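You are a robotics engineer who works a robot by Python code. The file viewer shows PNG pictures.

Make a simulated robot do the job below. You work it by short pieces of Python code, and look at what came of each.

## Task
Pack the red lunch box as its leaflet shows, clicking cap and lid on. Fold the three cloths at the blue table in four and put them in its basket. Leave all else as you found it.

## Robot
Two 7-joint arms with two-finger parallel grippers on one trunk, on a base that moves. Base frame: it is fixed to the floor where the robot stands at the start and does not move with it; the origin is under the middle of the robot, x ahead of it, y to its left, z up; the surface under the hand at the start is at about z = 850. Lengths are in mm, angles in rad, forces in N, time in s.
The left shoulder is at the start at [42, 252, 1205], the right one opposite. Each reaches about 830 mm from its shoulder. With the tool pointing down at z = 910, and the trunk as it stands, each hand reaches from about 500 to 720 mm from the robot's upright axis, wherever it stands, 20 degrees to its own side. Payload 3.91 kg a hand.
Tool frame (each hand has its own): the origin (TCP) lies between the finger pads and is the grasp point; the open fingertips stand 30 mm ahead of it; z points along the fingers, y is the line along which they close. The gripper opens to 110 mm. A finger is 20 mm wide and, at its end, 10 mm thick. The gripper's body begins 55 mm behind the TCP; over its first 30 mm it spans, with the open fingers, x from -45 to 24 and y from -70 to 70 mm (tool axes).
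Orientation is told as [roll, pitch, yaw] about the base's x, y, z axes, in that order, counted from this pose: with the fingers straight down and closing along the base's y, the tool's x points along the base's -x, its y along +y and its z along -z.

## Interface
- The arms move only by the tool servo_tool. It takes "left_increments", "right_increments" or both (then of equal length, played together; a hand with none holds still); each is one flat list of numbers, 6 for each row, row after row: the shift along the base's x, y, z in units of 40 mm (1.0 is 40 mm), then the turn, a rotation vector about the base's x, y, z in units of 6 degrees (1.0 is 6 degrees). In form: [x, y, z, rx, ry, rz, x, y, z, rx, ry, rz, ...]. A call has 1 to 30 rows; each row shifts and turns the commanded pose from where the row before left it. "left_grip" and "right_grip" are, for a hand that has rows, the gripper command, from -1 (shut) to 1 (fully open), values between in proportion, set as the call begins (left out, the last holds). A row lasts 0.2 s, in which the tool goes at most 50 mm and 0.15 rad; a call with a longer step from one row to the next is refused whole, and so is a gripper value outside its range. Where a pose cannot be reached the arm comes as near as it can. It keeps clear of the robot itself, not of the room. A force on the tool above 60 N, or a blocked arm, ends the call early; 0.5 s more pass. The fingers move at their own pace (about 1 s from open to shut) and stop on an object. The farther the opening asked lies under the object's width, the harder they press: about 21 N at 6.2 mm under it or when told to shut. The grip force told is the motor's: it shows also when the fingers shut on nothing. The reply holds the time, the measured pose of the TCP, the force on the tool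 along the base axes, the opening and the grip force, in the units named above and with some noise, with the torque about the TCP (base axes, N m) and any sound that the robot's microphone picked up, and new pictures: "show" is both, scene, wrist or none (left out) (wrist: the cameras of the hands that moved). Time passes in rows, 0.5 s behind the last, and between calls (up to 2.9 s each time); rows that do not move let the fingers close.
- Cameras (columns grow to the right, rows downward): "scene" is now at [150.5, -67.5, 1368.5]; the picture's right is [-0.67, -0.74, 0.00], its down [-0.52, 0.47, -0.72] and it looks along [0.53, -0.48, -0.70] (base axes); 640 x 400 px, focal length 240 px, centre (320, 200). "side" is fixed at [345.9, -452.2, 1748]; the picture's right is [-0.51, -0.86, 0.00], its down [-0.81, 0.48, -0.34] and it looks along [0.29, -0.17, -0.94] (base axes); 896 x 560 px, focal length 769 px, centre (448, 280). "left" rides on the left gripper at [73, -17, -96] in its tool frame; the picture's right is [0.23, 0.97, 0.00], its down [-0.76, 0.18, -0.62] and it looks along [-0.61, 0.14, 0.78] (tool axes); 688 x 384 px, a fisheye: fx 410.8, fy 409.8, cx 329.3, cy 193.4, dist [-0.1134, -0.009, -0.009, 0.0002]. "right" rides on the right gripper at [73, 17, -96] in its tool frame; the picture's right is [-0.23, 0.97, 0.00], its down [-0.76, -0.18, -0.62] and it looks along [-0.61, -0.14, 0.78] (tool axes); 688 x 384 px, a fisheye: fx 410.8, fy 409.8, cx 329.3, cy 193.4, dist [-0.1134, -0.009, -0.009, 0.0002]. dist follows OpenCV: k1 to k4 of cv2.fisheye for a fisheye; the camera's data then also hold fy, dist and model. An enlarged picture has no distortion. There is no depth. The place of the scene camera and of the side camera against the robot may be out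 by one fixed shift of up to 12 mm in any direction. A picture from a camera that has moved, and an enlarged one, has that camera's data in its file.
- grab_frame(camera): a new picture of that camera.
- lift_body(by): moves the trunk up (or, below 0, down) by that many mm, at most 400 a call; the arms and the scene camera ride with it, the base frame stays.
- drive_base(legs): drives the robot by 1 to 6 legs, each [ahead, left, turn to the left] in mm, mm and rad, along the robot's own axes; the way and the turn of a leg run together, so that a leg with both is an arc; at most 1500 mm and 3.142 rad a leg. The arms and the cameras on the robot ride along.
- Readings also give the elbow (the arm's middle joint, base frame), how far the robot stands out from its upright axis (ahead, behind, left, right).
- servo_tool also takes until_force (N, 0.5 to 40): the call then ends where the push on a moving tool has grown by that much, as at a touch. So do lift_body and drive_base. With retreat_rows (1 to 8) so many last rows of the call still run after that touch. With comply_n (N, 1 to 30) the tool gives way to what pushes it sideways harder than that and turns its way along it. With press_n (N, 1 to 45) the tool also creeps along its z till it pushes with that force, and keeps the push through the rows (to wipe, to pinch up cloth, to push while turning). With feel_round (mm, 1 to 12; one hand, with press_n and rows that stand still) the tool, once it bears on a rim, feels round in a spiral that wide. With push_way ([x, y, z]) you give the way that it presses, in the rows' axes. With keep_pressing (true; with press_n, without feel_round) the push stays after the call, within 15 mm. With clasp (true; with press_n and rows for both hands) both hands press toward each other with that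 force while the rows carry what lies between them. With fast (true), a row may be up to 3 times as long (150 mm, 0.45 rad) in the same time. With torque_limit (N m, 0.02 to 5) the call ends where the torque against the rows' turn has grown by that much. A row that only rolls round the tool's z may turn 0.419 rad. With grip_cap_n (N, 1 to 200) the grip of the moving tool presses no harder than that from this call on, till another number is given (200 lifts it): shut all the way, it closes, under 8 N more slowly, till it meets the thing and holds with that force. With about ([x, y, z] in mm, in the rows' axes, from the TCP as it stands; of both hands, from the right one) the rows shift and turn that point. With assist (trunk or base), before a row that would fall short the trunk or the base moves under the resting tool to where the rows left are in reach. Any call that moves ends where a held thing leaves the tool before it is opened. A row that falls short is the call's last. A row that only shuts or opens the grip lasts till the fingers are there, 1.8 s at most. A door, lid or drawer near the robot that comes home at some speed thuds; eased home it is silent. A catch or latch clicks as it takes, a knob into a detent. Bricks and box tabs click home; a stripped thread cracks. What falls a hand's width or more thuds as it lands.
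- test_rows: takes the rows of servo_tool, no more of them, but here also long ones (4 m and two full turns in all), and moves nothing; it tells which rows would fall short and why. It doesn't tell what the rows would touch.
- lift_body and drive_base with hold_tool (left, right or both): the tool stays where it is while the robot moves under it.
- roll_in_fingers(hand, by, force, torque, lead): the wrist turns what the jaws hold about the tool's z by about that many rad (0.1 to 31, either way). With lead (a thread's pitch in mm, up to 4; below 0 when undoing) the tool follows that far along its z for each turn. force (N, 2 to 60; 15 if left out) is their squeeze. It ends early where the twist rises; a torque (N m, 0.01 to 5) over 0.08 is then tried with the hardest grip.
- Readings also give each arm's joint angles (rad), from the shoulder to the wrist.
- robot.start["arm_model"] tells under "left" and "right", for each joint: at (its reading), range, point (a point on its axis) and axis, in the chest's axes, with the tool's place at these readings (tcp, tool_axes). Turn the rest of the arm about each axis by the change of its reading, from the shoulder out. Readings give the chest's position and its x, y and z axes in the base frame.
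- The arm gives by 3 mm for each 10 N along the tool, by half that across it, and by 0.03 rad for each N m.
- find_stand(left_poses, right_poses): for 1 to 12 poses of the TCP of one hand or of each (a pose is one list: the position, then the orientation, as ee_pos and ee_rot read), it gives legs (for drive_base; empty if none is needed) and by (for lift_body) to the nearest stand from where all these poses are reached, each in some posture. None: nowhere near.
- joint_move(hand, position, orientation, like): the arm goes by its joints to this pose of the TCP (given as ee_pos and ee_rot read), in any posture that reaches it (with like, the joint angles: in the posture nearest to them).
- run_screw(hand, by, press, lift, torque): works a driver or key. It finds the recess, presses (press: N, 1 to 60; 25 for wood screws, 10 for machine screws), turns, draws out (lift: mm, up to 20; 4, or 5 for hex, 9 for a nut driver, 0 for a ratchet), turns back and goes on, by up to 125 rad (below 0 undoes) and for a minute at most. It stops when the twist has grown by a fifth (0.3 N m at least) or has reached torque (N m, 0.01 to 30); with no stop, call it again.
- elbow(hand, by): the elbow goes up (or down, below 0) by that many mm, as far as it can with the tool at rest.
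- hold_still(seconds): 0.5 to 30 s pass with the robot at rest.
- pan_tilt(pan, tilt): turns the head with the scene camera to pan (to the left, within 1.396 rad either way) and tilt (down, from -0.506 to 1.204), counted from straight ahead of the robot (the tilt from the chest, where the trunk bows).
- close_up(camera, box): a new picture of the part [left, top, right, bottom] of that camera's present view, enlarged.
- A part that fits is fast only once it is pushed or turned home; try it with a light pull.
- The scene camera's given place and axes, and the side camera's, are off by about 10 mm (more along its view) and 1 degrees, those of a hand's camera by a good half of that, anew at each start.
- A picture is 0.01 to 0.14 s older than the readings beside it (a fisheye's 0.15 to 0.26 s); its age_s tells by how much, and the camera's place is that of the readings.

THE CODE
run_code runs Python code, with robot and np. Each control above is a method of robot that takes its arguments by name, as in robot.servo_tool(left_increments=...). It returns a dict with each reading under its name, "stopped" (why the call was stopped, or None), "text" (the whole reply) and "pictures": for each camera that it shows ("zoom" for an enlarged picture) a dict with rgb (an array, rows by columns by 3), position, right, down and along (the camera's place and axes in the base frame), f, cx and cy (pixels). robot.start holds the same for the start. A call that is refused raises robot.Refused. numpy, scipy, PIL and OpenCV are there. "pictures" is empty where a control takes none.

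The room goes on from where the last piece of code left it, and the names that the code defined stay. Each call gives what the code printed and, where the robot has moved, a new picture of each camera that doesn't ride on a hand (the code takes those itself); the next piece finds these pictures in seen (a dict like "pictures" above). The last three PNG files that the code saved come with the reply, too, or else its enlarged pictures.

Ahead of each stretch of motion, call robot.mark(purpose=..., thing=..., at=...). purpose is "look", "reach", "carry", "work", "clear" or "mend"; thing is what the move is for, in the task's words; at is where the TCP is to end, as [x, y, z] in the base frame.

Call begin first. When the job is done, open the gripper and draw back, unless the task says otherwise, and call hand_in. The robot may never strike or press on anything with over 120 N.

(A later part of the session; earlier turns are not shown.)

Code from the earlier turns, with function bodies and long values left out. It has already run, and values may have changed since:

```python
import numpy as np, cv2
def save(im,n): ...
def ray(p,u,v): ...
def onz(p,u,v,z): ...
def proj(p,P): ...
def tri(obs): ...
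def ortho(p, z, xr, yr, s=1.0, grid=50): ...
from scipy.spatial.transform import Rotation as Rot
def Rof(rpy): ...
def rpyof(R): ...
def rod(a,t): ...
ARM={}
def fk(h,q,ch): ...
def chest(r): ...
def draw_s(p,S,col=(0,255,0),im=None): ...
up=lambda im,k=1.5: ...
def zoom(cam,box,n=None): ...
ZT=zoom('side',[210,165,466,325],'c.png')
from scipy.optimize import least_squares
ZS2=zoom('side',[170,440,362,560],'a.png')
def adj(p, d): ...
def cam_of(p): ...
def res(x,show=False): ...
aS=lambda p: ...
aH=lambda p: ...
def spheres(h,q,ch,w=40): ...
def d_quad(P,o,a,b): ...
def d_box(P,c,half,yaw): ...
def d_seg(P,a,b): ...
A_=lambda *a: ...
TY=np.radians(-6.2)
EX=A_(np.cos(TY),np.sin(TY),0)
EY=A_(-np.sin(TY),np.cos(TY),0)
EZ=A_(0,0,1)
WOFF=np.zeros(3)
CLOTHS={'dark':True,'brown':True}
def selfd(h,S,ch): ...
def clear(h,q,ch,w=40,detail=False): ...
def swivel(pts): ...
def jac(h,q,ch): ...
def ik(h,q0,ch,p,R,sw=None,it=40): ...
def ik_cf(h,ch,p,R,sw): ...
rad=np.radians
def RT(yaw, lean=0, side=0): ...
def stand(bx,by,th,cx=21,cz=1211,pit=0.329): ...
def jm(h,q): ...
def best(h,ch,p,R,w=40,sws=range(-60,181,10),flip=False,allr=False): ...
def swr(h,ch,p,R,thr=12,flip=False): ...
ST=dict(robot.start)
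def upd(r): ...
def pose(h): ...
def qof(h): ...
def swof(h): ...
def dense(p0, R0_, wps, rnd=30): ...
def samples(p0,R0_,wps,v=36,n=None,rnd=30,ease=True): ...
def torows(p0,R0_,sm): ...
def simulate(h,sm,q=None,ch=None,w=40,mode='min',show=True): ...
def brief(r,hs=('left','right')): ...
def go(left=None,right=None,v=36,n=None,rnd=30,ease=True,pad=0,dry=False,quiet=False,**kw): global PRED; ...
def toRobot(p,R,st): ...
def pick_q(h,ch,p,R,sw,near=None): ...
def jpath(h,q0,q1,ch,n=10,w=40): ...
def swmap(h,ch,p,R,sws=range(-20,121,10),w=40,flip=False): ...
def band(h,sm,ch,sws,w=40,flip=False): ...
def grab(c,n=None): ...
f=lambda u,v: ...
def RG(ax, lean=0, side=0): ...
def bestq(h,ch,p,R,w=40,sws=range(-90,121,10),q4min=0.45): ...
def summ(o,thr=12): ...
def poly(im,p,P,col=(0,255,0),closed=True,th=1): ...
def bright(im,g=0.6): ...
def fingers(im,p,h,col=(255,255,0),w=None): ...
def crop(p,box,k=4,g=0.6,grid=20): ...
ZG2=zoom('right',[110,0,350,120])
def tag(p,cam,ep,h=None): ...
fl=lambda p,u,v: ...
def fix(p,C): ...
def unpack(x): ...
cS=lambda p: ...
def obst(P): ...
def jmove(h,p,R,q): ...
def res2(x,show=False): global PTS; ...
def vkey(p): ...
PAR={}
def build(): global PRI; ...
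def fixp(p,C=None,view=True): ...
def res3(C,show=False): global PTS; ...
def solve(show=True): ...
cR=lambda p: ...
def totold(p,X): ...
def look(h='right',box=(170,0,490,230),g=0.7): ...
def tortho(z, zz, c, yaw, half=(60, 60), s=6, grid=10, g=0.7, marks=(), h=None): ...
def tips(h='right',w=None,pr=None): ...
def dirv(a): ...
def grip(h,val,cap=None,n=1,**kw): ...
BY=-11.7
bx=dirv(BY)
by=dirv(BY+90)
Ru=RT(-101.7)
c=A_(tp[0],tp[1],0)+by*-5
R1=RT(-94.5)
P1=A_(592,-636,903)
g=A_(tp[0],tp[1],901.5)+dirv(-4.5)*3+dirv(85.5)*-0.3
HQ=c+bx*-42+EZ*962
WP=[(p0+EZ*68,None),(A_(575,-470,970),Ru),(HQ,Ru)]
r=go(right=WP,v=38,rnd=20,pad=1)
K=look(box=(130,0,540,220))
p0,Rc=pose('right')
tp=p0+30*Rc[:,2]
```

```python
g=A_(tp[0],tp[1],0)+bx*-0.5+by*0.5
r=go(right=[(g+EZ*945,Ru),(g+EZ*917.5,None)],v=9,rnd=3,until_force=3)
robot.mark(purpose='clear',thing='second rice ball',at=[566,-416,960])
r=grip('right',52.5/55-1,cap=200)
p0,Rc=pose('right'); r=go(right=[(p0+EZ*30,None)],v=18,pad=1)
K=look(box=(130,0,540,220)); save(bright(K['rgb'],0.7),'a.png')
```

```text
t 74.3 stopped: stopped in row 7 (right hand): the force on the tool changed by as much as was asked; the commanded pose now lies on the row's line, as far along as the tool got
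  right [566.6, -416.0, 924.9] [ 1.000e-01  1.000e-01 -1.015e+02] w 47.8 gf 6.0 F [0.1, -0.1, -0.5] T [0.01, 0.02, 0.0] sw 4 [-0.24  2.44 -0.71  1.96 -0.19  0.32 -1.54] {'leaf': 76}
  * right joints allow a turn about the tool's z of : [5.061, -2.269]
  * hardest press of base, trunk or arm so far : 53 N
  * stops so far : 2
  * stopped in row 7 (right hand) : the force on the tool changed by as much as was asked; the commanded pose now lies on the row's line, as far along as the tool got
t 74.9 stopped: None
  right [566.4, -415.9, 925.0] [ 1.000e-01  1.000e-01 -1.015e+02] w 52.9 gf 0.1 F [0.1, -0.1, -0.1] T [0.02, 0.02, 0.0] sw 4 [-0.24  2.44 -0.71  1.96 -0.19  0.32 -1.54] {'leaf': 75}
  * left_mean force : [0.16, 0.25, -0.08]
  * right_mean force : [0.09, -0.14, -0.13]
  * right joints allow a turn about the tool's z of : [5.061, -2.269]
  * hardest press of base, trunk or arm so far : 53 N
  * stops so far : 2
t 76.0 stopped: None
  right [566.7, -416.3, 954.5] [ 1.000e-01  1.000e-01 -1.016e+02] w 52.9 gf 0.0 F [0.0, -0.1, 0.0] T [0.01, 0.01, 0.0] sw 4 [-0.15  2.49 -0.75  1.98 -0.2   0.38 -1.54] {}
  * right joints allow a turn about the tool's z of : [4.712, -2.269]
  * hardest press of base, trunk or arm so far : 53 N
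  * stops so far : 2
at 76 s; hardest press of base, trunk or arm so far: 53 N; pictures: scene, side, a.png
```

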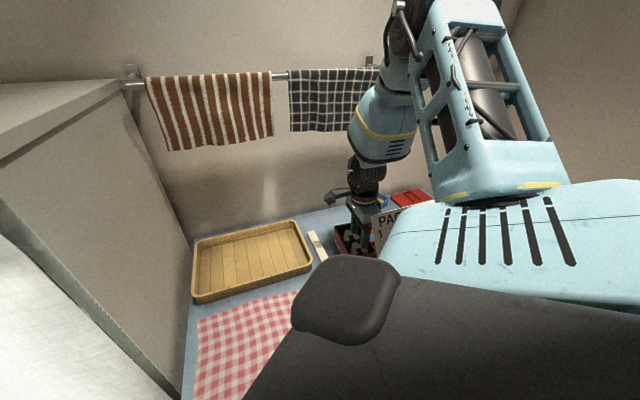

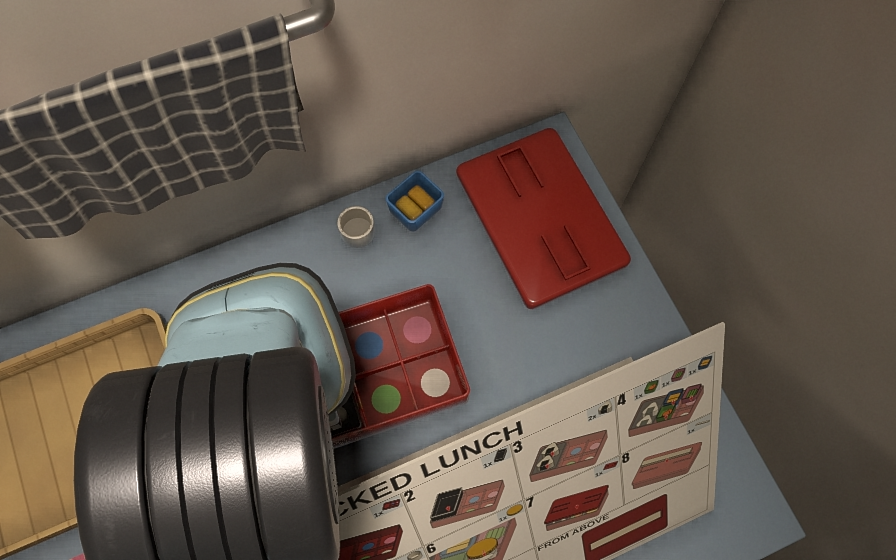

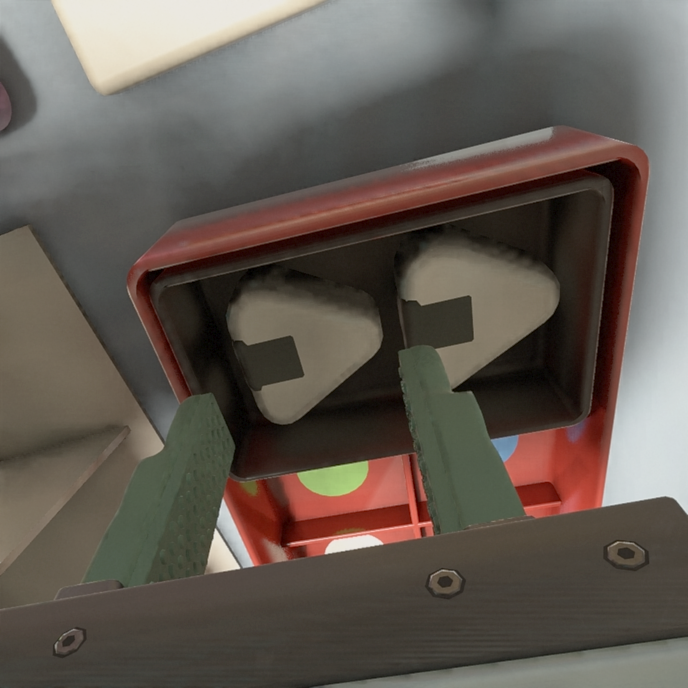

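```python
def wortho(z,*a,**k):
    # as tortho, but with the view's own correction (map frame)
    q=fixp(z); q=dict(q); q['cam']='raw'; return tortho(q,*a,**k)
_fixp=fixp
def fixp(p,C=None,view=True): return p if p['cam']=='raw' else _fixp(p,C,view)
save(wortho(ZG2,883,[400,-290],0,(150,70),4,g=0.8),'a.png')
save(tortho(ZS2,883,[485,-290],0,(45,45),7,g=0.8),'b.png')
save(tortho(ZT,883,[740,-605],0,(45,90),6,g=0.8),'c.png')
print('bean top',tri([(fixp(ZS2),385,378),(fixp(ZG2),598,240)]))
```

```text
bean top (array([ 492.2, -290. ,  864.8]), array([0.8, 0.8]))
at 76 s; hardest press of base, trunk or arm so far: 53 N; pictures: a.png, b.png, c.png
```

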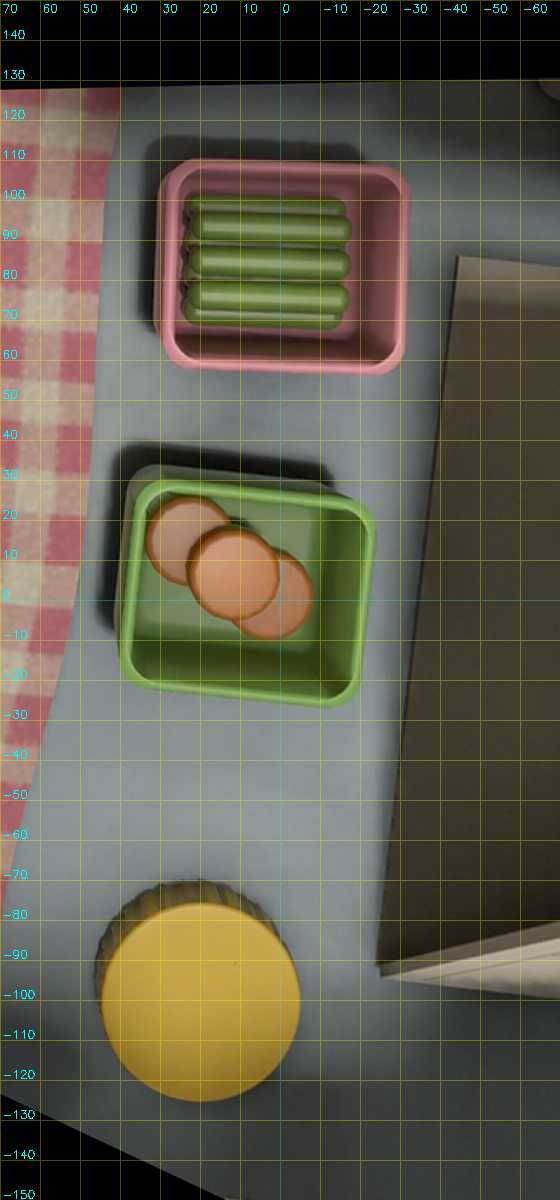

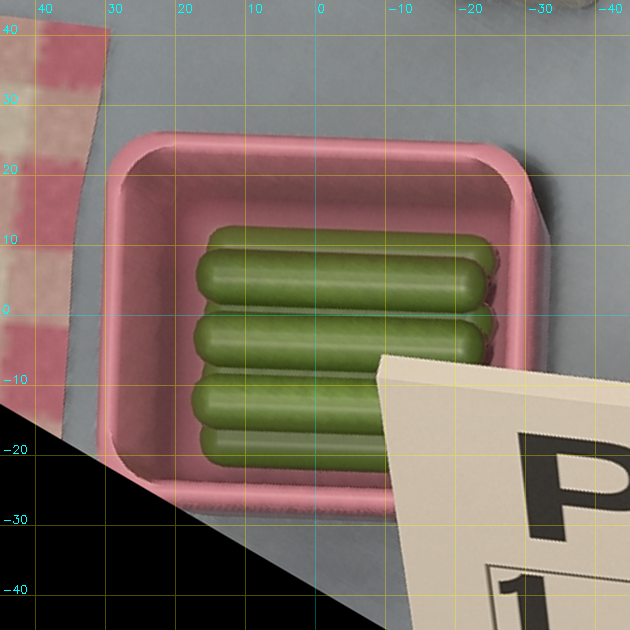

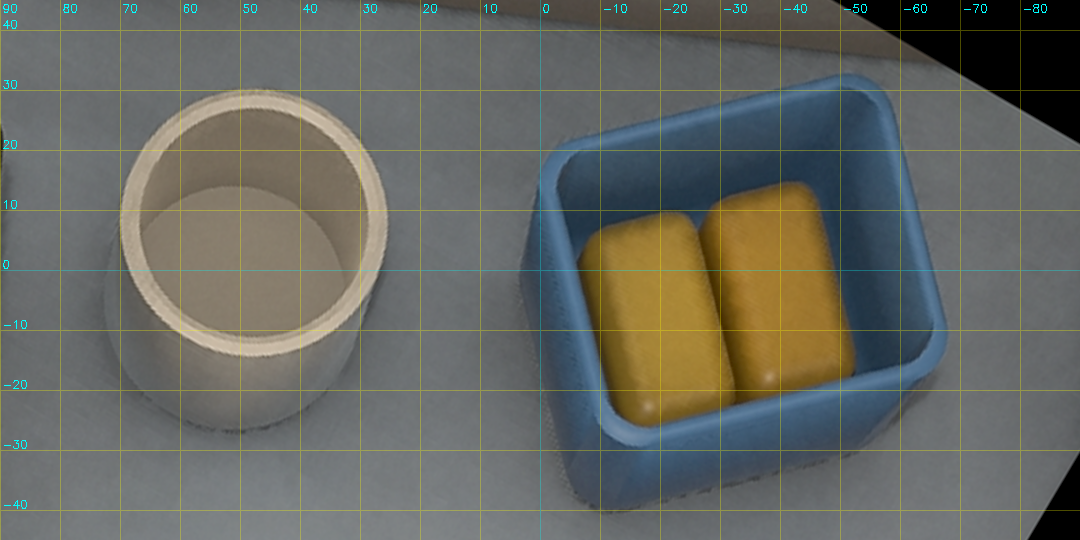

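```python
def obst(P):
    P=P-WOFF; o={}
    o['leaf']=np.minimum(d_quad(P,A_(449,-339,1116),A_(-51,-428,0),A_(-150,18,-263)),d_quad(P,A_(466,-420,850),A_(-32,-280,0),A_(-70,9,150)))-2
    o['wall']=-((P-A_(762,-885,0))@EX)
    o['cab']=np.minimum(d_box(P,A_(450,64,650)+EX*200+EY*400,A_(200,400,655),TY),d_box(P,A_(425,72,1285)+EX*210+EY*400,A_(210,400,24),TY))
    o['rail']=np.minimum(d_seg(P,(768,10,1305),(700,-560,1305)),d_seg(P,(700,-560,1305),(800,-572,1305)))-10
    o['table']=d_box(P,A_(162,-818,425)+EX*300+EY*450,A_(300,450,425),TY)
    o['fridge']=d_box(P,A_(72,-350,425)-EX*260-EY*300,A_(260,300,425),TY)
    o['rwall']=(P-A_(748,-1010,0))@EY
    if CLOTHS['dark']: o['dark']=d_quad(P,A_(715,-295,1305),A_(-26,-235,0),A_(0,0,-128))+5
    if CLOTHS['brown']: o['brown']=d_quad(P,A_(748,-30,1305),A_(-27,-245,0),A_(0,0,-128))+5
    return o
def tcp(tip,R): return np.array(tip,float)-30*R[:,2]
ch=chest(ST)
for ln in(10,15,20,25,30):
    print(ln,'pink',summ(bestq('right',ch,tcp([459.5,-287,876],RT(-92,ln)),RT(-92,ln),16,range(-60,91,5)),20),'green',summ(bestq('right',ch,tcp([427,-281,876],RT(-95,ln)),RT(-95,ln),16,range(-60,91,5)),20),
      'blue',summ(bestq('right',ch,tcp([735,-610.5,876],RT(13.4,ln)),RT(13.4,ln),16,range(-60,91,5)),20),'blueR',summ(bestq('right',ch,tcp([748,-667.5,876],RT(13.4,ln)),RT(13.4,ln),16,range(-60,91,5)),20))
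swmap('right',ch,tcp([459.5,-287,876],RT(-92,22)),RT(-92,22),range(0,71,10),16)
swmap('right',ch,tcp([427,-281,876],RT(-95,25)),RT(-95,25),range(0,71,10),16)
swmap('right',ch,tcp([604,-533,880],RT(168.3,22)),RT(168.3,22),range(-20,71,10),16)
```

```text
10 pink  26[  25,  30] green              - blue  12[ -60,  60] blueR              -
15 pink  34[  25,  35] green              - blue  22[ -60,  60] blueR              -
20 pink  42[  30,  40] green  42[  30,  40] blue  31[ -60,  65] blueR              -
25 pink  52[  30,  50] green  49[  35,  50] blue  40[ -60,  60] blueR  21[ -40,  25]
30 pink  59[  35,  55] green  61[  35,  55] blue  49[ -60,  55] blueR  30[ -45,  45]
[ 460. -276.  904.]
     30 [-0.5   2.44  0.03  2.33 -1.65  0.86  0.24] {'leaf': 47}
     40 [-0.52  2.29  0.12  2.33 -1.69  1.03  0.22] {'leaf': 30}
     50 [-0.57  2.13  0.24  2.33 -1.74  1.19  0.19] {'leaf': 13}
     60 [-0.67  1.99  0.42  2.33 -1.79  1.35  0.16] {'leaf': -3}
     70 [ 2.22  1.29 -2.41  2.33 -1.84  1.51  0.12] {'leaf': -22}
     70 [-0.92  1.86  0.73  2.33 -1.84  1.51  0.12] {'leaf': -22}
[ 428. -268.  903.]
     30 [-0.57  2.5   0.1   2.39 -1.64  0.89  0.41] {'leaf': 52}
     40 [-0.6   2.34  0.19  2.39 -1.68  1.06  0.39] {'leaf': 41}
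     50 [-0.66  2.19  0.32  2.39 -1.72  1.22  0.37] {'leaf': 23}
     60 [-0.78  2.05  0.5   2.39 -1.76  1.39  0.34] {'leaf': 1}
     70 [ 2.13  1.22 -2.35  2.39 -1.81  1.55  0.3 ] {'leaf': -21}
     70 [-1.01  1.92  0.79  2.39 -1.81  1.55  0.3 ] {'leaf': -20}
[ 615. -535.  908.]
     -20 [ 2.36  0.85  2.43  1.13  0.26  1.16 -0.43] {'wall': 47, 'dark': 10}
     -20 [-0.78  2.29 -0.71  1.13  0.26  1.16 -0.43] {'wall': 47, 'dark': 10}
     -10 [ 2.44  0.92  2.51  1.13  0.07  1.14 -0.33] {'wall': 47, 'dark': 14}
     -10 [-0.7   2.22 -0.63  1.13  0.07  1.14 -0.33] {'wall': 47, 'dark': 14}
     0 [-0.61  2.15 -0.55  1.13 -0.12  1.14 -0.22] {'wall': 47, 'dark': 19}
     10 [-0.52  2.07 -0.47  1.13 -0.31  1.16 -0.12] {'wall': 47, 'dark': 23}
     20 [-0.44  1.99 -0.4   1.13 -0.49  1.2  -0.02] {'wall': 47, 'dark': 29}
     30 [-0.35  1.9  -0.33  1.13 -0.66  1.25  0.06] {'wall': 47, 'dark': 36}
     40 [-0.26  1.82 -0.27  1.13 -0.83  1.32  0.14] {'leaf': 75, 'wall': 47, 'dark': 43}
     50 [-0.15  1.73 -0.23  1.13 -0.99  1.4   0.2 ] {'leaf': 56, 'wall': 47, 'dark': 51}
     60 [ 0.04  1.64 -0.26  1.13 -1.14  1.48  0.25] {'leaf': 37, 'wall': 47, 'dark': 59}
     70 [-0.82  1.55  0.75  1.13 -1.28  1.57  0.28] {'leaf': 19, 'wall': 47, 'dark': 58}
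     70 [ 2.32  1.59 -2.4   1.13 -1.28  1.57  0.28] {'leaf': 19, 'wall': 47, 'dark': 58}
at 76 s; hardest press of base, trunk or arm so far: 53 N; pictures: none, as the robot has not moved
```

```python
def ik(h,q0,ch,p,R,sw=None,it=40,mg=0.03):
    q=np.array(q0,float); rg=ARM[h]['rng']; lo=np.minimum(rg[:,0]+mg,q);hi=np.maximum(rg[:,1]-mg,q)
    for i in range(it):
        J,pp,RR,pts=jac(h,q,ch); e=np.concatenate([(p-pp)/300,Rot.from_matrix(R@RR.T).as_rotvec()])
        if np.abs(e).max()<3e-4: return q,True
        J=J.copy()
        for k in range(3):
            dq=J.T@np.linalg.solve(J@J.T+1e-4*np.eye(6),e); b=((q>=hi-1e-9)&(dq>0))|((q<=lo+1e-9)&(dq<0))
            if not b.any(): break
            J[:,b]=0
        q=np.clip(q+dq*min(1,0.3/max(np.abs(dq).max(),1e-9)),lo,hi)
    return q,False
LN=20; Rp=RT(-92,LN); Pp=tcp([459.5,-288,877],Rp)
p0,Rc=pose('right'); WP=[(A_(560,-310,965),RT(-97,12)),(Pp+A_(15,5,55),Rp),(Pp+A_(0,0,32),Rp)]
SM=go(right=WP,v=40,rnd=20,dry=True)
q=simulate('right',SM['right'],show=False)[-1]
sm=samples(*SM['right'][-1],[(Pp,None)]);q=simulate('right',sm,q=q,w=16)[-1]
Rpq=RT(168.3,LN); Ppq=tcp([597,-533,881],Rpq)
WQ=[(Pp+A_(0,0,45),None),(A_(560,-300,978),RT(-110,LN)),(A_(605,-450,978),RT(-165,LN)),(Ppq+EZ*62,Rpq)]
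sm=samples(Pp,Rp,WQ,v=38);q=simulate('right',sm,q=q,w=3)[-1]
```

```text
right
0 [ 566. -399.  956.] ok sw 3 [-0.18  2.54 -0.7   2.01 -0.27  0.37 -1.42] {'leaf': 77}
1 [ 563. -365.  960.] ok sw 10 [-0.16  2.53 -0.55  2.05 -0.73  0.43 -0.92] {'leaf': 70}
2 [ 561. -331.  963.] ok sw 17 [-0.18  2.51 -0.39  2.07 -0.99  0.57 -0.6 ] {'leaf': 64}
3 [ 547. -305.  964.] ok sw 19 [-0.21  2.53 -0.28  2.12 -1.12  0.64 -0.42] {'leaf': 58}
4 [ 516. -291.  962.] ok sw 22 [-0.22  2.53 -0.21  2.23 -1.27  0.7  -0.22] {'leaf': 45}
5 [ 485. -277.  960.] ok sw 24 [-0.25  2.53 -0.12  2.32 -1.38  0.77 -0.04] {'leaf': 42}
6 [ 466. -276.  947.] ok sw 24 [-0.3   2.54 -0.09  2.37 -1.48  0.77  0.08] {'leaf': 41}
7 [ 460. -278.  937.] ok sw 24 [-0.34  2.54 -0.09  2.38 -1.53  0.75  0.14] {'leaf': 38}
every row is in reach
0 [ 460. -278.  929.] ok sw 23 [-0.38  2.54 -0.08  2.37 -1.56  0.74  0.17] {'leaf': 39}
1 [ 460. -278.  911.] ok sw 22 [-0.45  2.53 -0.06  2.35 -1.62  0.72  0.23] {'leaf': 41}
2 [ 460. -278.  905.] ok sw 22 [-0.47  2.53 -0.06  2.34 -1.64  0.71  0.25] {'leaf': 42}
0 [ 460. -278.  924.] ok sw 23 [-0.4   2.54 -0.08  2.37 -1.58  0.73  0.19] {'leaf': 39}
1 [ 473. -281.  951.] ok sw 24 [-0.28  2.53 -0.11  2.35 -1.43  0.77  0.05] {'leaf': 39}
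2 [ 505. -288.  963.] ok sw 26 [-0.24  2.49 -0.13  2.23 -1.28  0.83 -0.08] {'leaf': 49}
3 [ 539. -296.  972.] ok sw 27 [-0.24  2.45 -0.13  2.09 -1.16  0.91 -0.17] {'leaf': 66}
4 [ 561. -309.  978.] ok sw 28 [-0.23  2.41 -0.15  1.99 -1.08  0.96 -0.2 ] {'leaf': 77}
5 [ 568. -328.  978.] ok sw 29 [-0.21  2.38 -0.19  1.94 -1.04  0.98 -0.18] {'leaf': 79, 'dark': 70, 'brown': 75}
6 [ 574. -347.  978.] ok sw 29 [-0.19  2.34 -0.24  1.89 -1.    1.01 -0.16] {'dark': 56, 'brown': 70}
7 [ 580. -366.  978.] ok sw 29 [-0.17  2.31 -0.29  1.83 -0.95  1.03 -0.14] {'dark': 44, 'brown': 72}
8 [ 586. -386.  978.] ok sw 29 [-0.15  2.28 -0.33  1.77 -0.91  1.06 -0.12] {'dark': 32, 'brown': 78}
9 [ 591. -405.  978.] ok sw 29 [-0.14  2.25 -0.37  1.71 -0.86  1.08 -0.1 ] {'rail': 80, 'dark': 21}
10 [ 597. -424.  978.] ok sw 29 [-0.12  2.22 -0.41  1.64 -0.82  1.11 -0.08] {'rail': 75, 'dark': 11}
11 [ 603. -444.  978.] ok sw 28 [-0.11  2.19 -0.45  1.57 -0.77  1.14 -0.06] {'wall': 72, 'rail': 70, 'dark': 3}
12 [ 605. -465.  977.] ok sw 28 [-0.1   2.15 -0.49  1.5  -0.72  1.16 -0.03] {'wall': 64, 'rail': 67, 'dark': -1}
13 [ 606. -488.  975.] ok sw 27 [-0.08  2.12 -0.54  1.43 -0.68  1.19 -0.01] {'wall': 60, 'rail': 66, 'dark': -2}
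14 [ 606. -510.  973.] ok sw 27 [-0.06  2.09 -0.59  1.36 -0.64  1.21  0.02] {'wall': 58, 'rail': 67, 'dark': -1}
15 [ 607. -527.  972.] ok sw 26 [-0.05  2.06 -0.63  1.3  -0.6   1.23  0.04] {'wall': 57, 'rail': 68, 'dark': -2}
16 [ 607. -535.  971.] ok sw 26 [-0.04  2.05 -0.64  1.27 -0.58  1.24  0.05] {'wall': 57, 'rail': 69, 'dark': -2}
at 76 s; hardest press of base, trunk or arm so far: 53 N; pictures: scene, side
```

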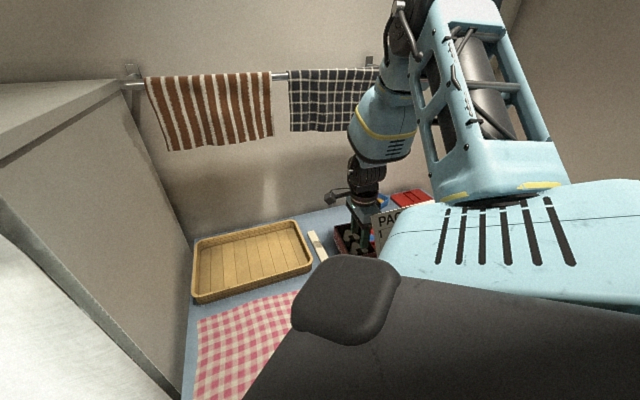

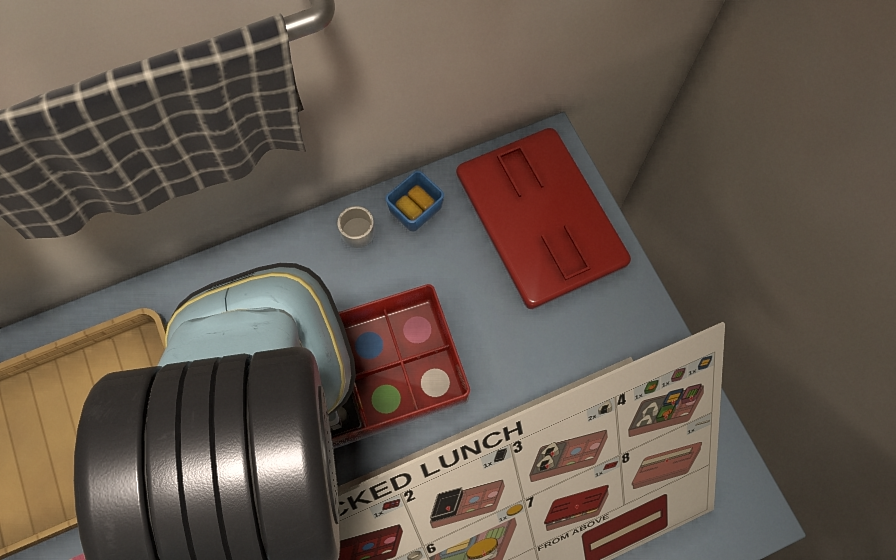

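```python
LN=18; Rp=RT(-92,LN); Pp=tcp([459.5,-288,877],Rp)
sm=samples(p0,Rc,[(A_(560,-305,965),RT(-96,14))]); band('right',sm,ch,[10,20,30,45,60,75])
robot.mark(purpose='reach',thing='pink cup',at=[float(x) for x in Pp])
r=go(right=[(A_(560,-305,965),RT(-96,14))],v=40,right_grip=18/55-1)
WP=[(Pp+A_(15,5,52),Rp),(Pp+A_(0,0,30),Rp)]
SM=go(right=WP,v=30,rnd=15,dry=True); band('right',SM['right'],ch,[20,30,40,50],18)
```

```text
0 [ 566. -401.  956.]    leaf  77|leaf  77|leaf  75|leaf  60|leaf  41|leaf  24
 1 [ 564. -370.  959.]    leaf  71|leaf  70|leaf  69|leaf  63|leaf  44|leaf  28
 2 [ 562. -339.  962.]        ----|leaf  65|leaf  65|leaf  65|leaf  48|leaf  32
 3 [ 561. -316.  964.]        ----|leaf  66|leaf  66|leaf  66|leaf  50|leaf  35
 4 [ 560. -305.  965.]        ----|leaf  69|leaf  69|leaf  68|leaf  51|leaf  37
t 77.4 stopped: None
  right [560.3, -305.4, 965.4] [  0.  -14.3 -96.4] w 17.9 gf 0.1 F [0.0, -0.3, -0.1] T [0.04, 0.01, 0.0] sw 17 [-0.24  2.56 -0.28  2.07 -1.04  0.64 -0.48] {'leaf': 69}
  * right joints allow a turn about the tool's z of : [3.491, -2.618]
  * hardest press of base, trunk or arm so far : 53 N
  * stops so far : 2
right
0 [ 548. -301.  964.] ok sw 18 [-0.23  2.56 -0.26  2.12 -1.1   0.65 -0.42] {'leaf': 62}
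1 [ 524. -292.  962.] ok sw 19 [-0.22  2.56 -0.23  2.2  -1.21  0.66 -0.28] {'leaf': 50}
2 [ 500. -283.  960.] ok sw 21 [-0.23  2.56 -0.18  2.28 -1.31  0.69 -0.15] {'leaf': 42}
3 [ 477. -276.  955.] ok sw 22 [-0.25  2.56 -0.14  2.35 -1.4   0.71 -0.02] {'leaf': 40}
4 [ 465. -277.  943.] ok sw 22 [-0.29  2.56 -0.13  2.38 -1.49  0.68  0.09] {'leaf': 36}
5 [ 460. -279.  936.] ok sw 21 [-0.32  2.56 -0.13  2.39 -1.54  0.67  0.14] {'leaf': 34}
every row is in reach
 0 [ 548. -301.  964.]    leaf  62|leaf  62|leaf  62|leaf  58
 1 [ 524. -292.  962.]    leaf  50|leaf  50|leaf  50|leaf  50
 2 [ 500. -283.  960.]        ----|leaf  42|leaf  42|leaf  42
 3 [ 477. -276.  955.]        ----|leaf  40|leaf  40|leaf  40
 4 [ 465. -277.  943.]        ----|leaf  37|leaf  37|leaf  28
 5 [ 460. -279.  936.]        ----|leaf  34|leaf  34|leaf  21
at 77 s; hardest press of base, trunk or arm so far: 53 N; pictures: scene, side
```

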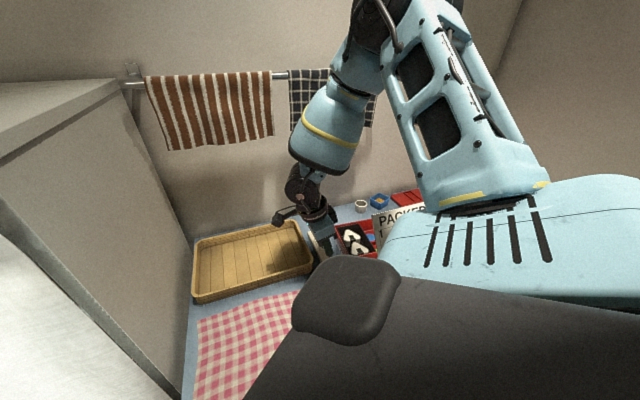

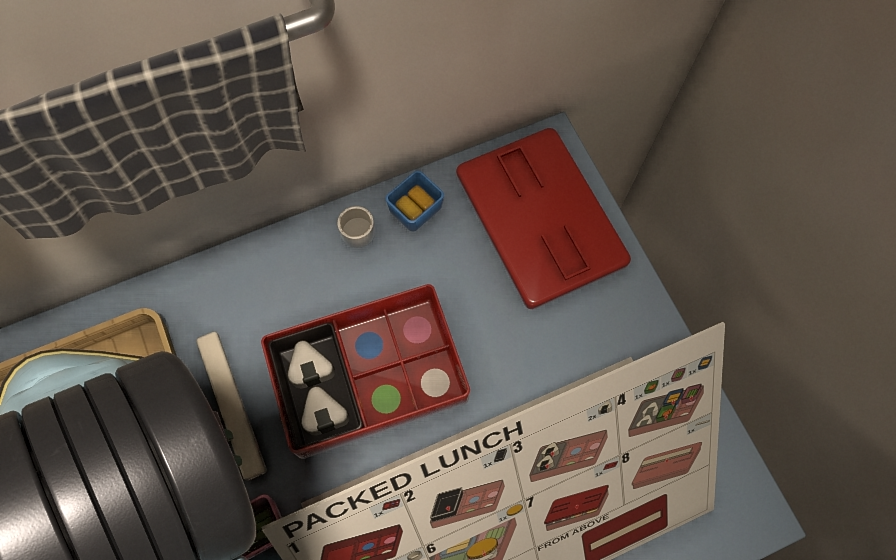

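```python
r=go(right=WP,v=30,rnd=15,pad=1)
K=look(box=(150,0,510,220)); save(bright(K['rgb'],0.7),'a.png'); p0,Rc=pose('right'); tp=p0+30*Rc[:,2]; print(tp)
save(tortho(K,886,tp,-2,(80,60),5,marks=tips(),g=0.8),'b.png')
```

```text
t 79.3 stopped: None
  right [459.5, -278.2, 935.3] [ -0.4 -17.8 -91.9] w 17.9 gf 0.1 F [-0.1, -0.2, -0.3] T [0.02, -0.01, 0.01] sw 33 [-0.3   2.39 -0.06  2.39 -1.59  0.85  0.13] {'leaf': 35}
  * right joints allow a turn about the tool's z of : [2.793, -3.142]
  * hardest press of base, trunk or arm so far : 53 N
  * stops so far : 2
[ 458.98536044 -287.36806818  906.73985868]
at 79 s; hardest press of base, trunk or arm so far: 53 N; pictures: scene, side, a.png, b.png
```

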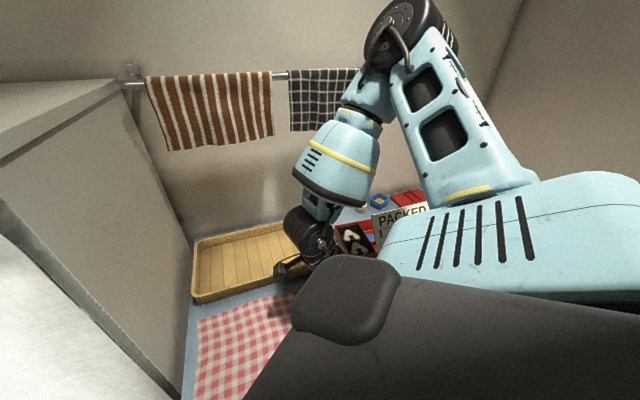

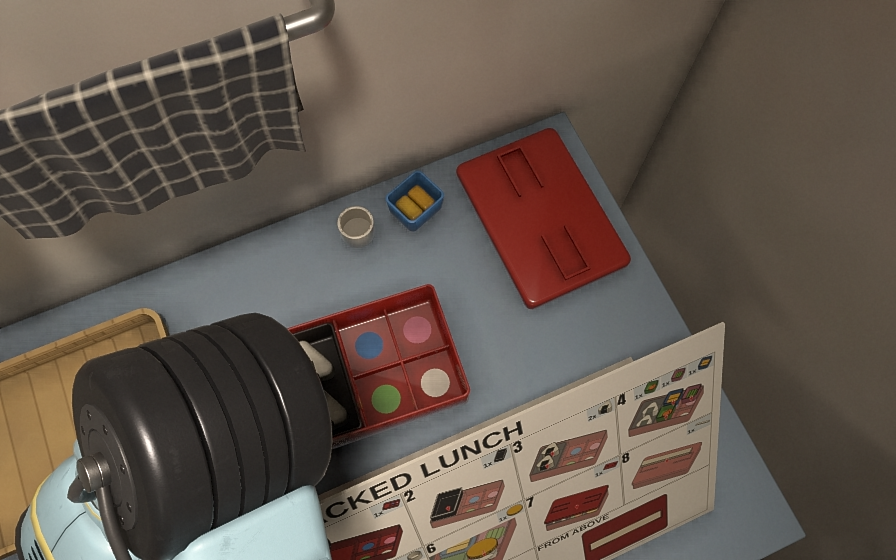

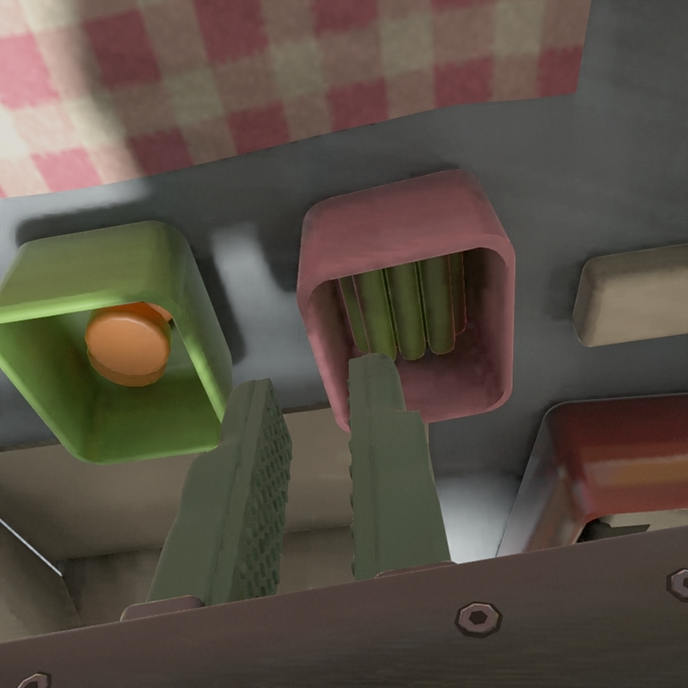

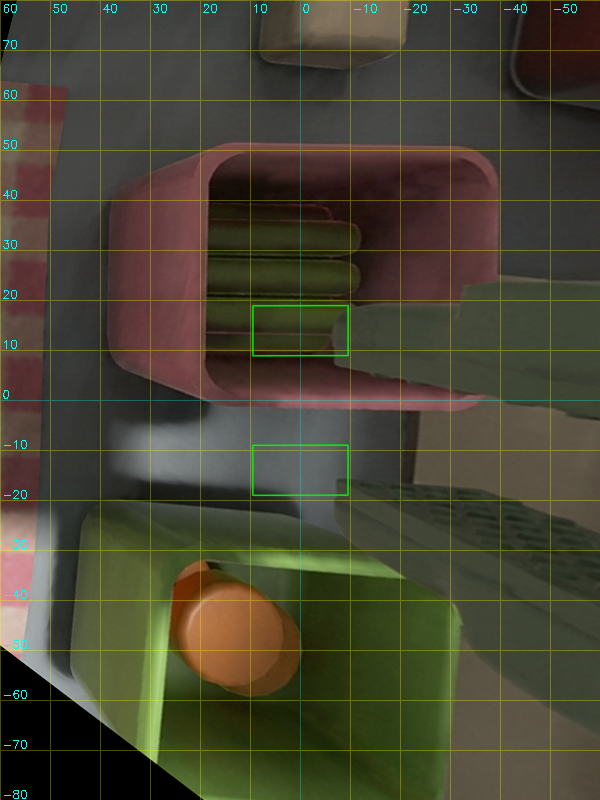

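```python
GREEN_TIP=A_(425.5,-286.2,877)
Rp=RT(-92.7,LN); tip=A_(tp[0],tp[1],877)+dirv(-2)*-0.3+dirv(88)*-9.5; g=tcp(tip,Rp)
r=go(right=[(g+EZ*17,Rp),(g,None)],v=12,rnd=5,until_force=4)
assert r['stopped'] is None
r=grip('right',-1,cap=14)
print(ST['right_width']); assert 1<ST['right_width']<5
Rpq=RT(168.3,LN); Ppq=tcp(A_(576.6,-480.2,880)+bx*33.5+by*-44.5,Rpq); print(Ppq)
p0,Rc=pose('right')
WQ=[(p0+A_(0,0,40),None),(A_(500,-290,966),None),(A_(560,-310,970),RT(-112,LN)),(A_(598,-450,970),RT(-168,LN)),(Ppq+EZ*58,Rpq)]
SM=go(right=WQ,v=38,rnd=20,dry=True)
K=look(box=(150,0,510,220)); save(bright(K['rgb'],0.7),'a.png')
```

```text
t 81.0 stopped: None
  right [459.3, -288.1, 905.4] [  0.  -18.  -92.4] w 17.9 gf 0.0 F [0.1, -0.2, -0.1] T [0.03, 0.03, 0.01] sw 35 [-0.4   2.3  -0.03  2.36 -1.72  0.89  0.2 ] {'leaf': 22}
  * right joints allow a turn about the tool's z of : [2.793, -3.142]
  * hardest press of base, trunk or arm so far : 53 N
  * stops so far : 2
t 81.9 stopped: None
  right [459.7, -287.9, 906.3] [  0.3 -18.1 -92.6] w 2.5 gf 14.3 F [0.3, -0.5, 3.2] T [0.03, -0.17, 0.01] sw 35 [-0.4   2.3  -0.03  2.37 -1.73  0.89  0.2 ] {'leaf': 23}
  * left_mean force : [0.13, -0.01, -0.09]
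  * right_mean force : [0.25, -0.37, 0.98]
  * right joints allow a turn about the tool's z of : [2.793, -3.142]
  * hardest press of base, trunk or arm so far : 53 N
  * stops so far : 2
2.5
[ 609.45782421 -532.44873108  908.53169549]
right
0 [ 460. -288.  925.] ok sw 35 [-0.32  2.31 -0.06  2.39 -1.67  0.91  0.16] {'leaf': 27}
1 [ 473. -289.  953.] ok sw 36 [-0.19  2.32 -0.09  2.37 -1.55  0.94  0.03] {'leaf': 28}
2 [ 503. -292.  965.] ok sw 37 [-0.16  2.32 -0.1   2.28 -1.44  0.97 -0.09] {'leaf': 37}
3 [ 525. -298.  968.] ok sw 37 [-0.16  2.3  -0.1   2.18 -1.36  0.99 -0.12] {'leaf': 50}
4 [ 546. -305.  969.] ok sw 38 [-0.18  2.28 -0.1   2.07 -1.28  1.02 -0.13] {'leaf': 65}
5 [ 561. -316.  970.] ok sw 38 [-0.18  2.25 -0.11  1.99 -1.21  1.05 -0.13] {'leaf': 76}
6 [ 566. -334.  970.] ok sw 38 [-0.15  2.23 -0.16  1.95 -1.18  1.07 -0.1 ] {'leaf': 78, 'dark': 73}
7 [ 571. -351.  970.] ok sw 38 [-0.12  2.2  -0.21  1.91 -1.14  1.08 -0.07] {'dark': 62, 'brown': 79}
8 [ 576. -368.  970.] ok sw 38 [-0.08  2.18 -0.26  1.86 -1.1   1.1  -0.04] {'dark': 51}
9 [ 581. -386.  970.] ok sw 38 [-0.06  2.15 -0.31  1.81 -1.06  1.11 -0.02] {'dark': 41}
10 [ 585. -403.  970.] ok sw 38 [-0.03  2.13 -0.36  1.75 -1.01  1.12  0.01] {'dark': 32}
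11 [ 590. -421.  970.] ok sw 38 [-0.    2.11 -0.41  1.69 -0.97  1.14  0.04] {'dark': 24}
12 [ 595. -438.  970.] ok sw 37 [ 0.02  2.09 -0.45  1.63 -0.92  1.16  0.06] {'dark': 17}
13 [ 599. -458.  970.] ok sw 37 [ 0.04  2.07 -0.5   1.57 -0.88  1.17  0.09] {'wall': 73, 'dark': 11}
14 [ 602. -482.  969.] ok sw 36 [ 0.06  2.05 -0.55  1.49 -0.83  1.19  0.1 ] {'wall': 67, 'dark': 7}
15 [ 606. -506.  968.] ok sw 35 [ 0.08  2.02 -0.6   1.41 -0.78  1.21  0.12] {'wall': 61, 'rail': 79, 'dark': 5}
16 [ 608. -524.  967.] ok sw 34 [ 0.09  2.   -0.63  1.34 -0.75  1.23  0.13] {'wall': 59, 'rail': 78, 'dark': 4}
17 [ 609. -532.  967.] ok sw 34 [ 0.09  1.99 -0.65  1.3  -0.73  1.25  0.14] {'wall': 58, 'rail': 78, 'dark': 3}
every row is in reach
at 82 s; hardest press of base, trunk or arm so far: 53 N; pictures: scene, side, a.png
```

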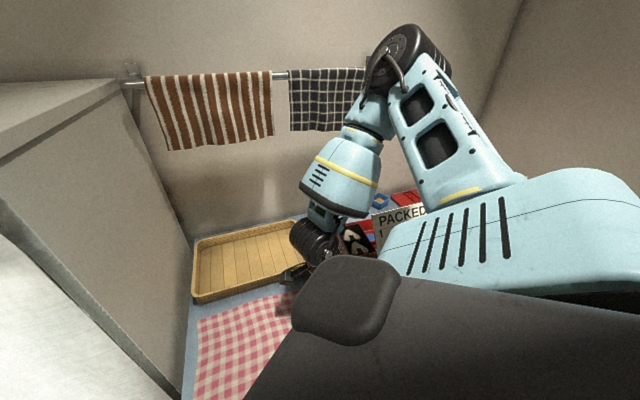

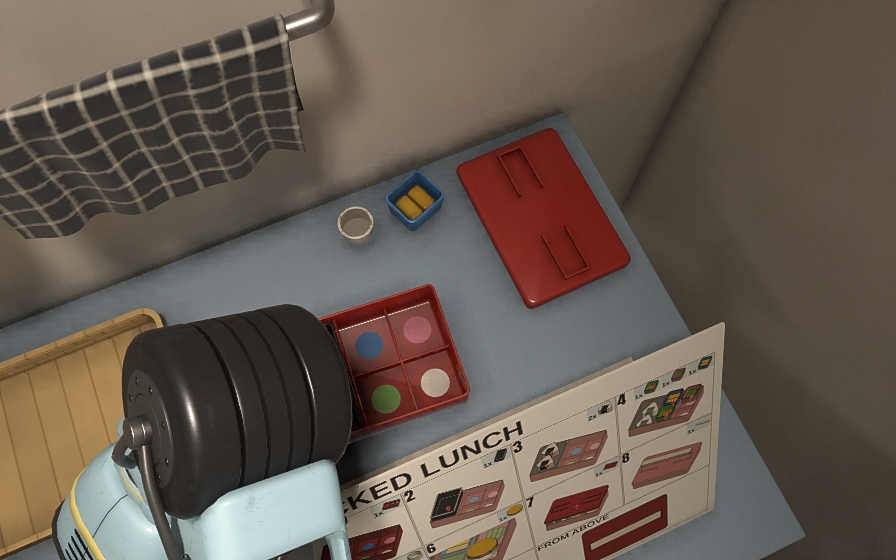

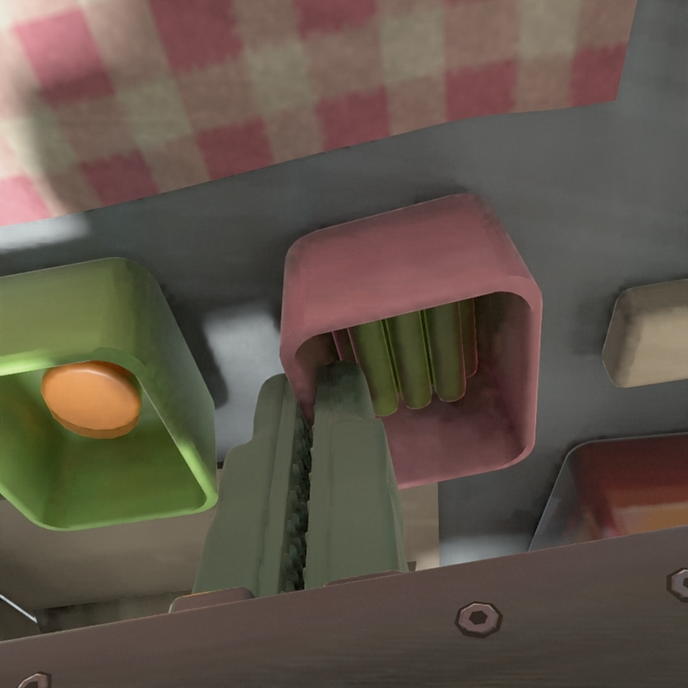

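```python
BC=A_(576.6,-480.2,0)
Ppq=tcp(BC+EZ*880+bx*34+by*-47,Rpq)
WQ=[(p0+A_(0,0,40),None),(A_(500,-290,968),None),(A_(560,-310,976),RT(-112,LN)),(A_(596,-450,976),RT(-168,LN)),(Ppq+EZ*64,Rpq)]
robot.mark(purpose='carry',thing='pink cup into its cell',at=[float(x) for x in Ppq])
r=go(right=WQ,v=38,rnd=20,pad=1)
K=look(box=(130,0,540,220)); save(bright(K['rgb'],0.7),'a.png'); p0,Rc=pose('right'); tp=p0+30*Rc[:,2]; print(tp)
save(np.hstack([tortho(K,904,tp,BY,(80,70),4,marks=tips(),g=0.7),tortho(K,tp[2]+9,tp,BY,(80,70),4,marks=tips(),g=0.7)]),'b.png')
```

```text
t 86.2 stopped: None
  right [609.0, -535.1, 972.1] [  0.  -18.  168.3] w 2.3 gf 13.2 F [0.2, 0.1, -0.8] T [0.0, 0.04, 0.0] sw 36 [ 0.12  1.99 -0.66  1.3  -0.74  1.26  0.14] {'wall': 58, 'rail': 77, 'dark': -1}
  * right joints allow a turn about the tool's z of : [3.665, -3.316]
  * hardest press of base, trunk or arm so far : 53 N
  * stops so far : 2
[ 599.92540898 -533.22652293  943.5668284 ]
at 86 s; hardest press of base, trunk or arm so far: 53 N; pictures: scene, side, a.png, b.png
```

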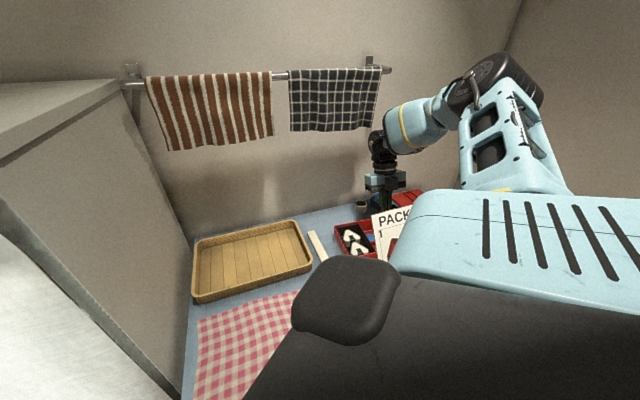

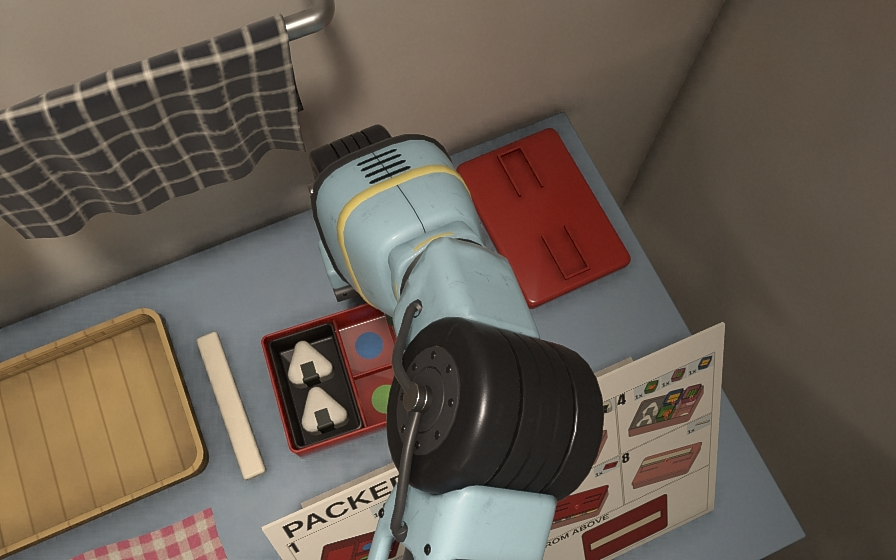

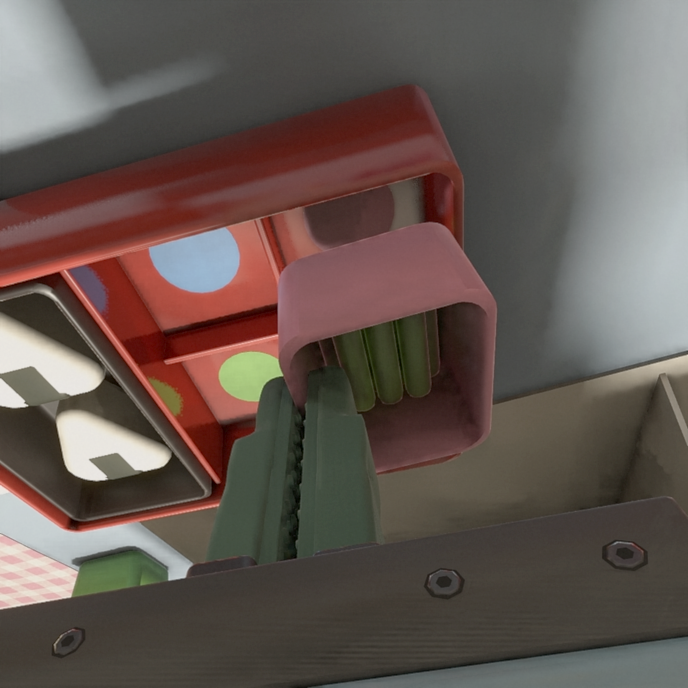

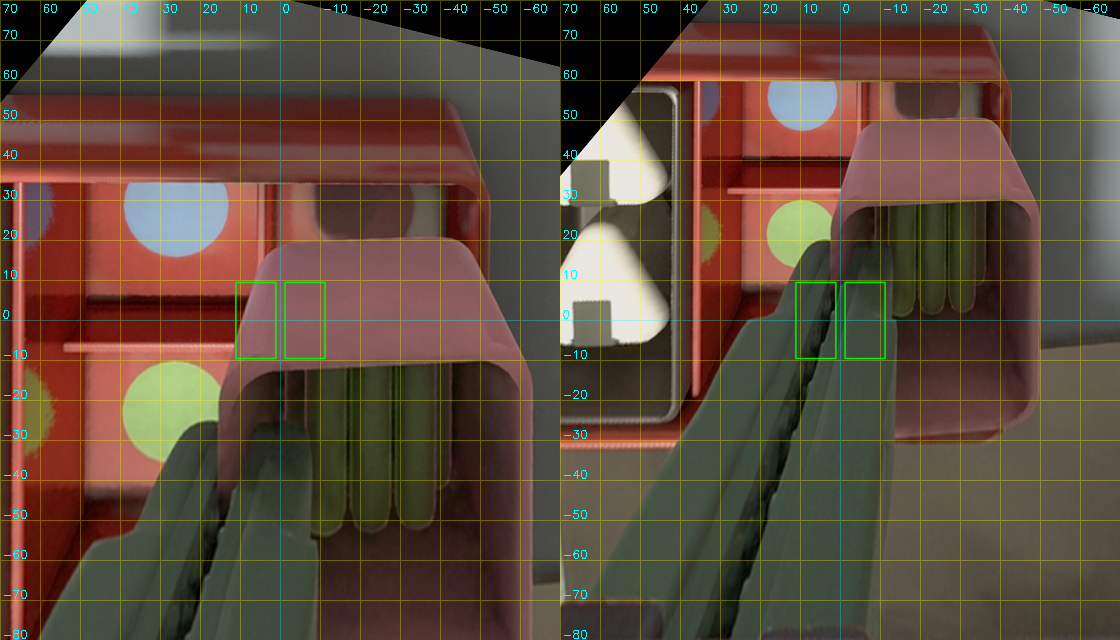

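```python
def fitpose(K,pts,lines,x0,free_tilt=0.006,show=True):
    p=adj(K,PAR[K['cam']]); o=p['position']
    def T(x): return np.array(x[:3]),Rot.from_rotvec([x[4],x[5],0]).as_matrix()@rod(EZ,rad(x[3]))
    def rs(x):
        t,R=T(x); e=[]
        for m,uv in pts: e+=list(np.cross(t+R@A_(*m)-o,ray(p,*uv))/0.5)
        for (m1,m2),uvs in lines:
            a=t+R@A_(*m1);d=R@(A_(*m2)-A_(*m1));d/=np.linalg.norm(d)
            for uv in uvs:
                n=np.cross(d,ray(p,*uv));n/=np.linalg.norm(n);e.append((a-o)@n/0.4)
        return np.array(e+[x[4]/free_tilt,x[5]/free_tilt,(x[2]-x0[2])/15])
    s=least_squares(rs,list(x0)+[0,0],x_scale=[1,1,1,1,.01,.01]); 
    if show: print('fit',s.x[:4].round(1),'tilt',np.degrees(s.x[4:]).round(1),'res',rs(s.x).round(1))
    return T(s.x)+(s.x[3],)
def rrect(a,l,z,r=6,c=(0,0)):
    P=[]
    for k,(sa,sl) in enumerate([(1,1),(-1,1),(-1,-1),(1,-1)]):
        for t in np.linspace(0,np.pi/2,4): P.append([c[0]+sa*(a-r)+r*np.cos(t+k*np.pi/2),c[1]+sl*(l-r)+r*np.sin(t+k*np.pi/2),z])
    return np.array(P)
def drawbox(im,K,t,R,col=(0,255,0)):
    p=adj(K,PAR[K['cam']]); W=lambda P:np.array(P,float)@R.T+t
    poly(im,p,W(rrect(70.7,104.5,49.5,8)),col);poly(im,p,W(rrect(67.7,101.5,49.5,5)),col)
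    for L in([(-67,19.1,37.5),(67,19.1,37.5)],[(0,18,16.7),(0,-101.5,16.7)],[(-67,-42.3,16.7),(67,-42.3,16.7)]): poly(im,p,W(L),col,False)
    th=np.linspace(0,2*np.pi,24)
    for a in(-34.3,34.3):
        for l in(-12,-73): poly(im,p,W(np.stack([a+17*np.cos(th),l+17*np.sin(th),0*th+2.7],1)),col)
K=look(box=(130,0,540,220))
tB,RB,yB=fitpose(K,[((0,17.7,16.7),(168,361)),((-66.7,19.2,37.5),(218,482)),((-68.1,101.9,50),(73,527))],
  [(((67.7,-100,49),(67.7,100,49)),[(150,247),(400,180)]),(((60,-104.5,48.5),(-60,-104.5,48.5)),[(464,220)]),(((60,19.1,37.5),(-60,19.1,37.5)),[(80,290)])],(577,-480,853,BY))
im=bright(K['rgb'],0.7); drawbox(im,K,tB,RB)
# the cup: rim 60.5 x 52.5, 32 high; frame at the rim's middle
tC,RC,yC=fitpose(K,[],[(((-30,26.25,-0.5),(30,26.25,-0.5)),[(279,360),(284,385)]),(((-30,-26.25,-0.5),(30,-26.25,-0.5)),[(496,330),(492,425)]),(((27.5,-20,0),(27.5,20,0)),[(330,335),(460,302)]),(((-30.2,-20,-0.5),(-30.2,20,-0.5)),[(390,469),(465,451)]),(((28,-20,-31),(28,20,-31)),[(320,254),(420,226)])],(tp[0]-5,tp[1]-25,tp[2]+7,BY),free_tilt=0.15)
p=cR(K);poly(im,p,rrect(30.25,26.25,0,7)@RC.T+tC,(255,255,0));poly(im,p,rrect(28,24,-32,6)@RC.T+tC,(255,255,0)); save(im,'a.png')
print('tip in box',RB.T@(tp-tB),'cup rim in box',RB.T@(tC-tB),'cup bottom',RB.T@(tC-32*RC[:,2]-tB))
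```

```text
fit [ 579.1 -475.1  854.6  -12.4] tilt [-0.5 -0.2] res [-0.5  1.   1.   0.9 -0.  -1.1 -1.3 -1.  -0.  -1.1  1.2 -0.7  1.  -1.4
 -0.7  0.1]
fit [ 598.3 -557.4  953.9  -12.2] tilt [ 3.2 -0.6] res [ 1.6 -1.4 -0.6  0.4  0.1 -0.4 -0.3  0.3  0.2  0.2  0.4 -0.1  0.2]
tip in box [ 33.33473012 -52.91614332  88.41944021] cup rim in box [ 37.01395618 -76.94679883  98.51080825] cup bottom [ 36.77579934 -74.90084596  66.57716833]
at 86 s; hardest press of base, trunk or arm so far: 53 N; pictures: a.png
```

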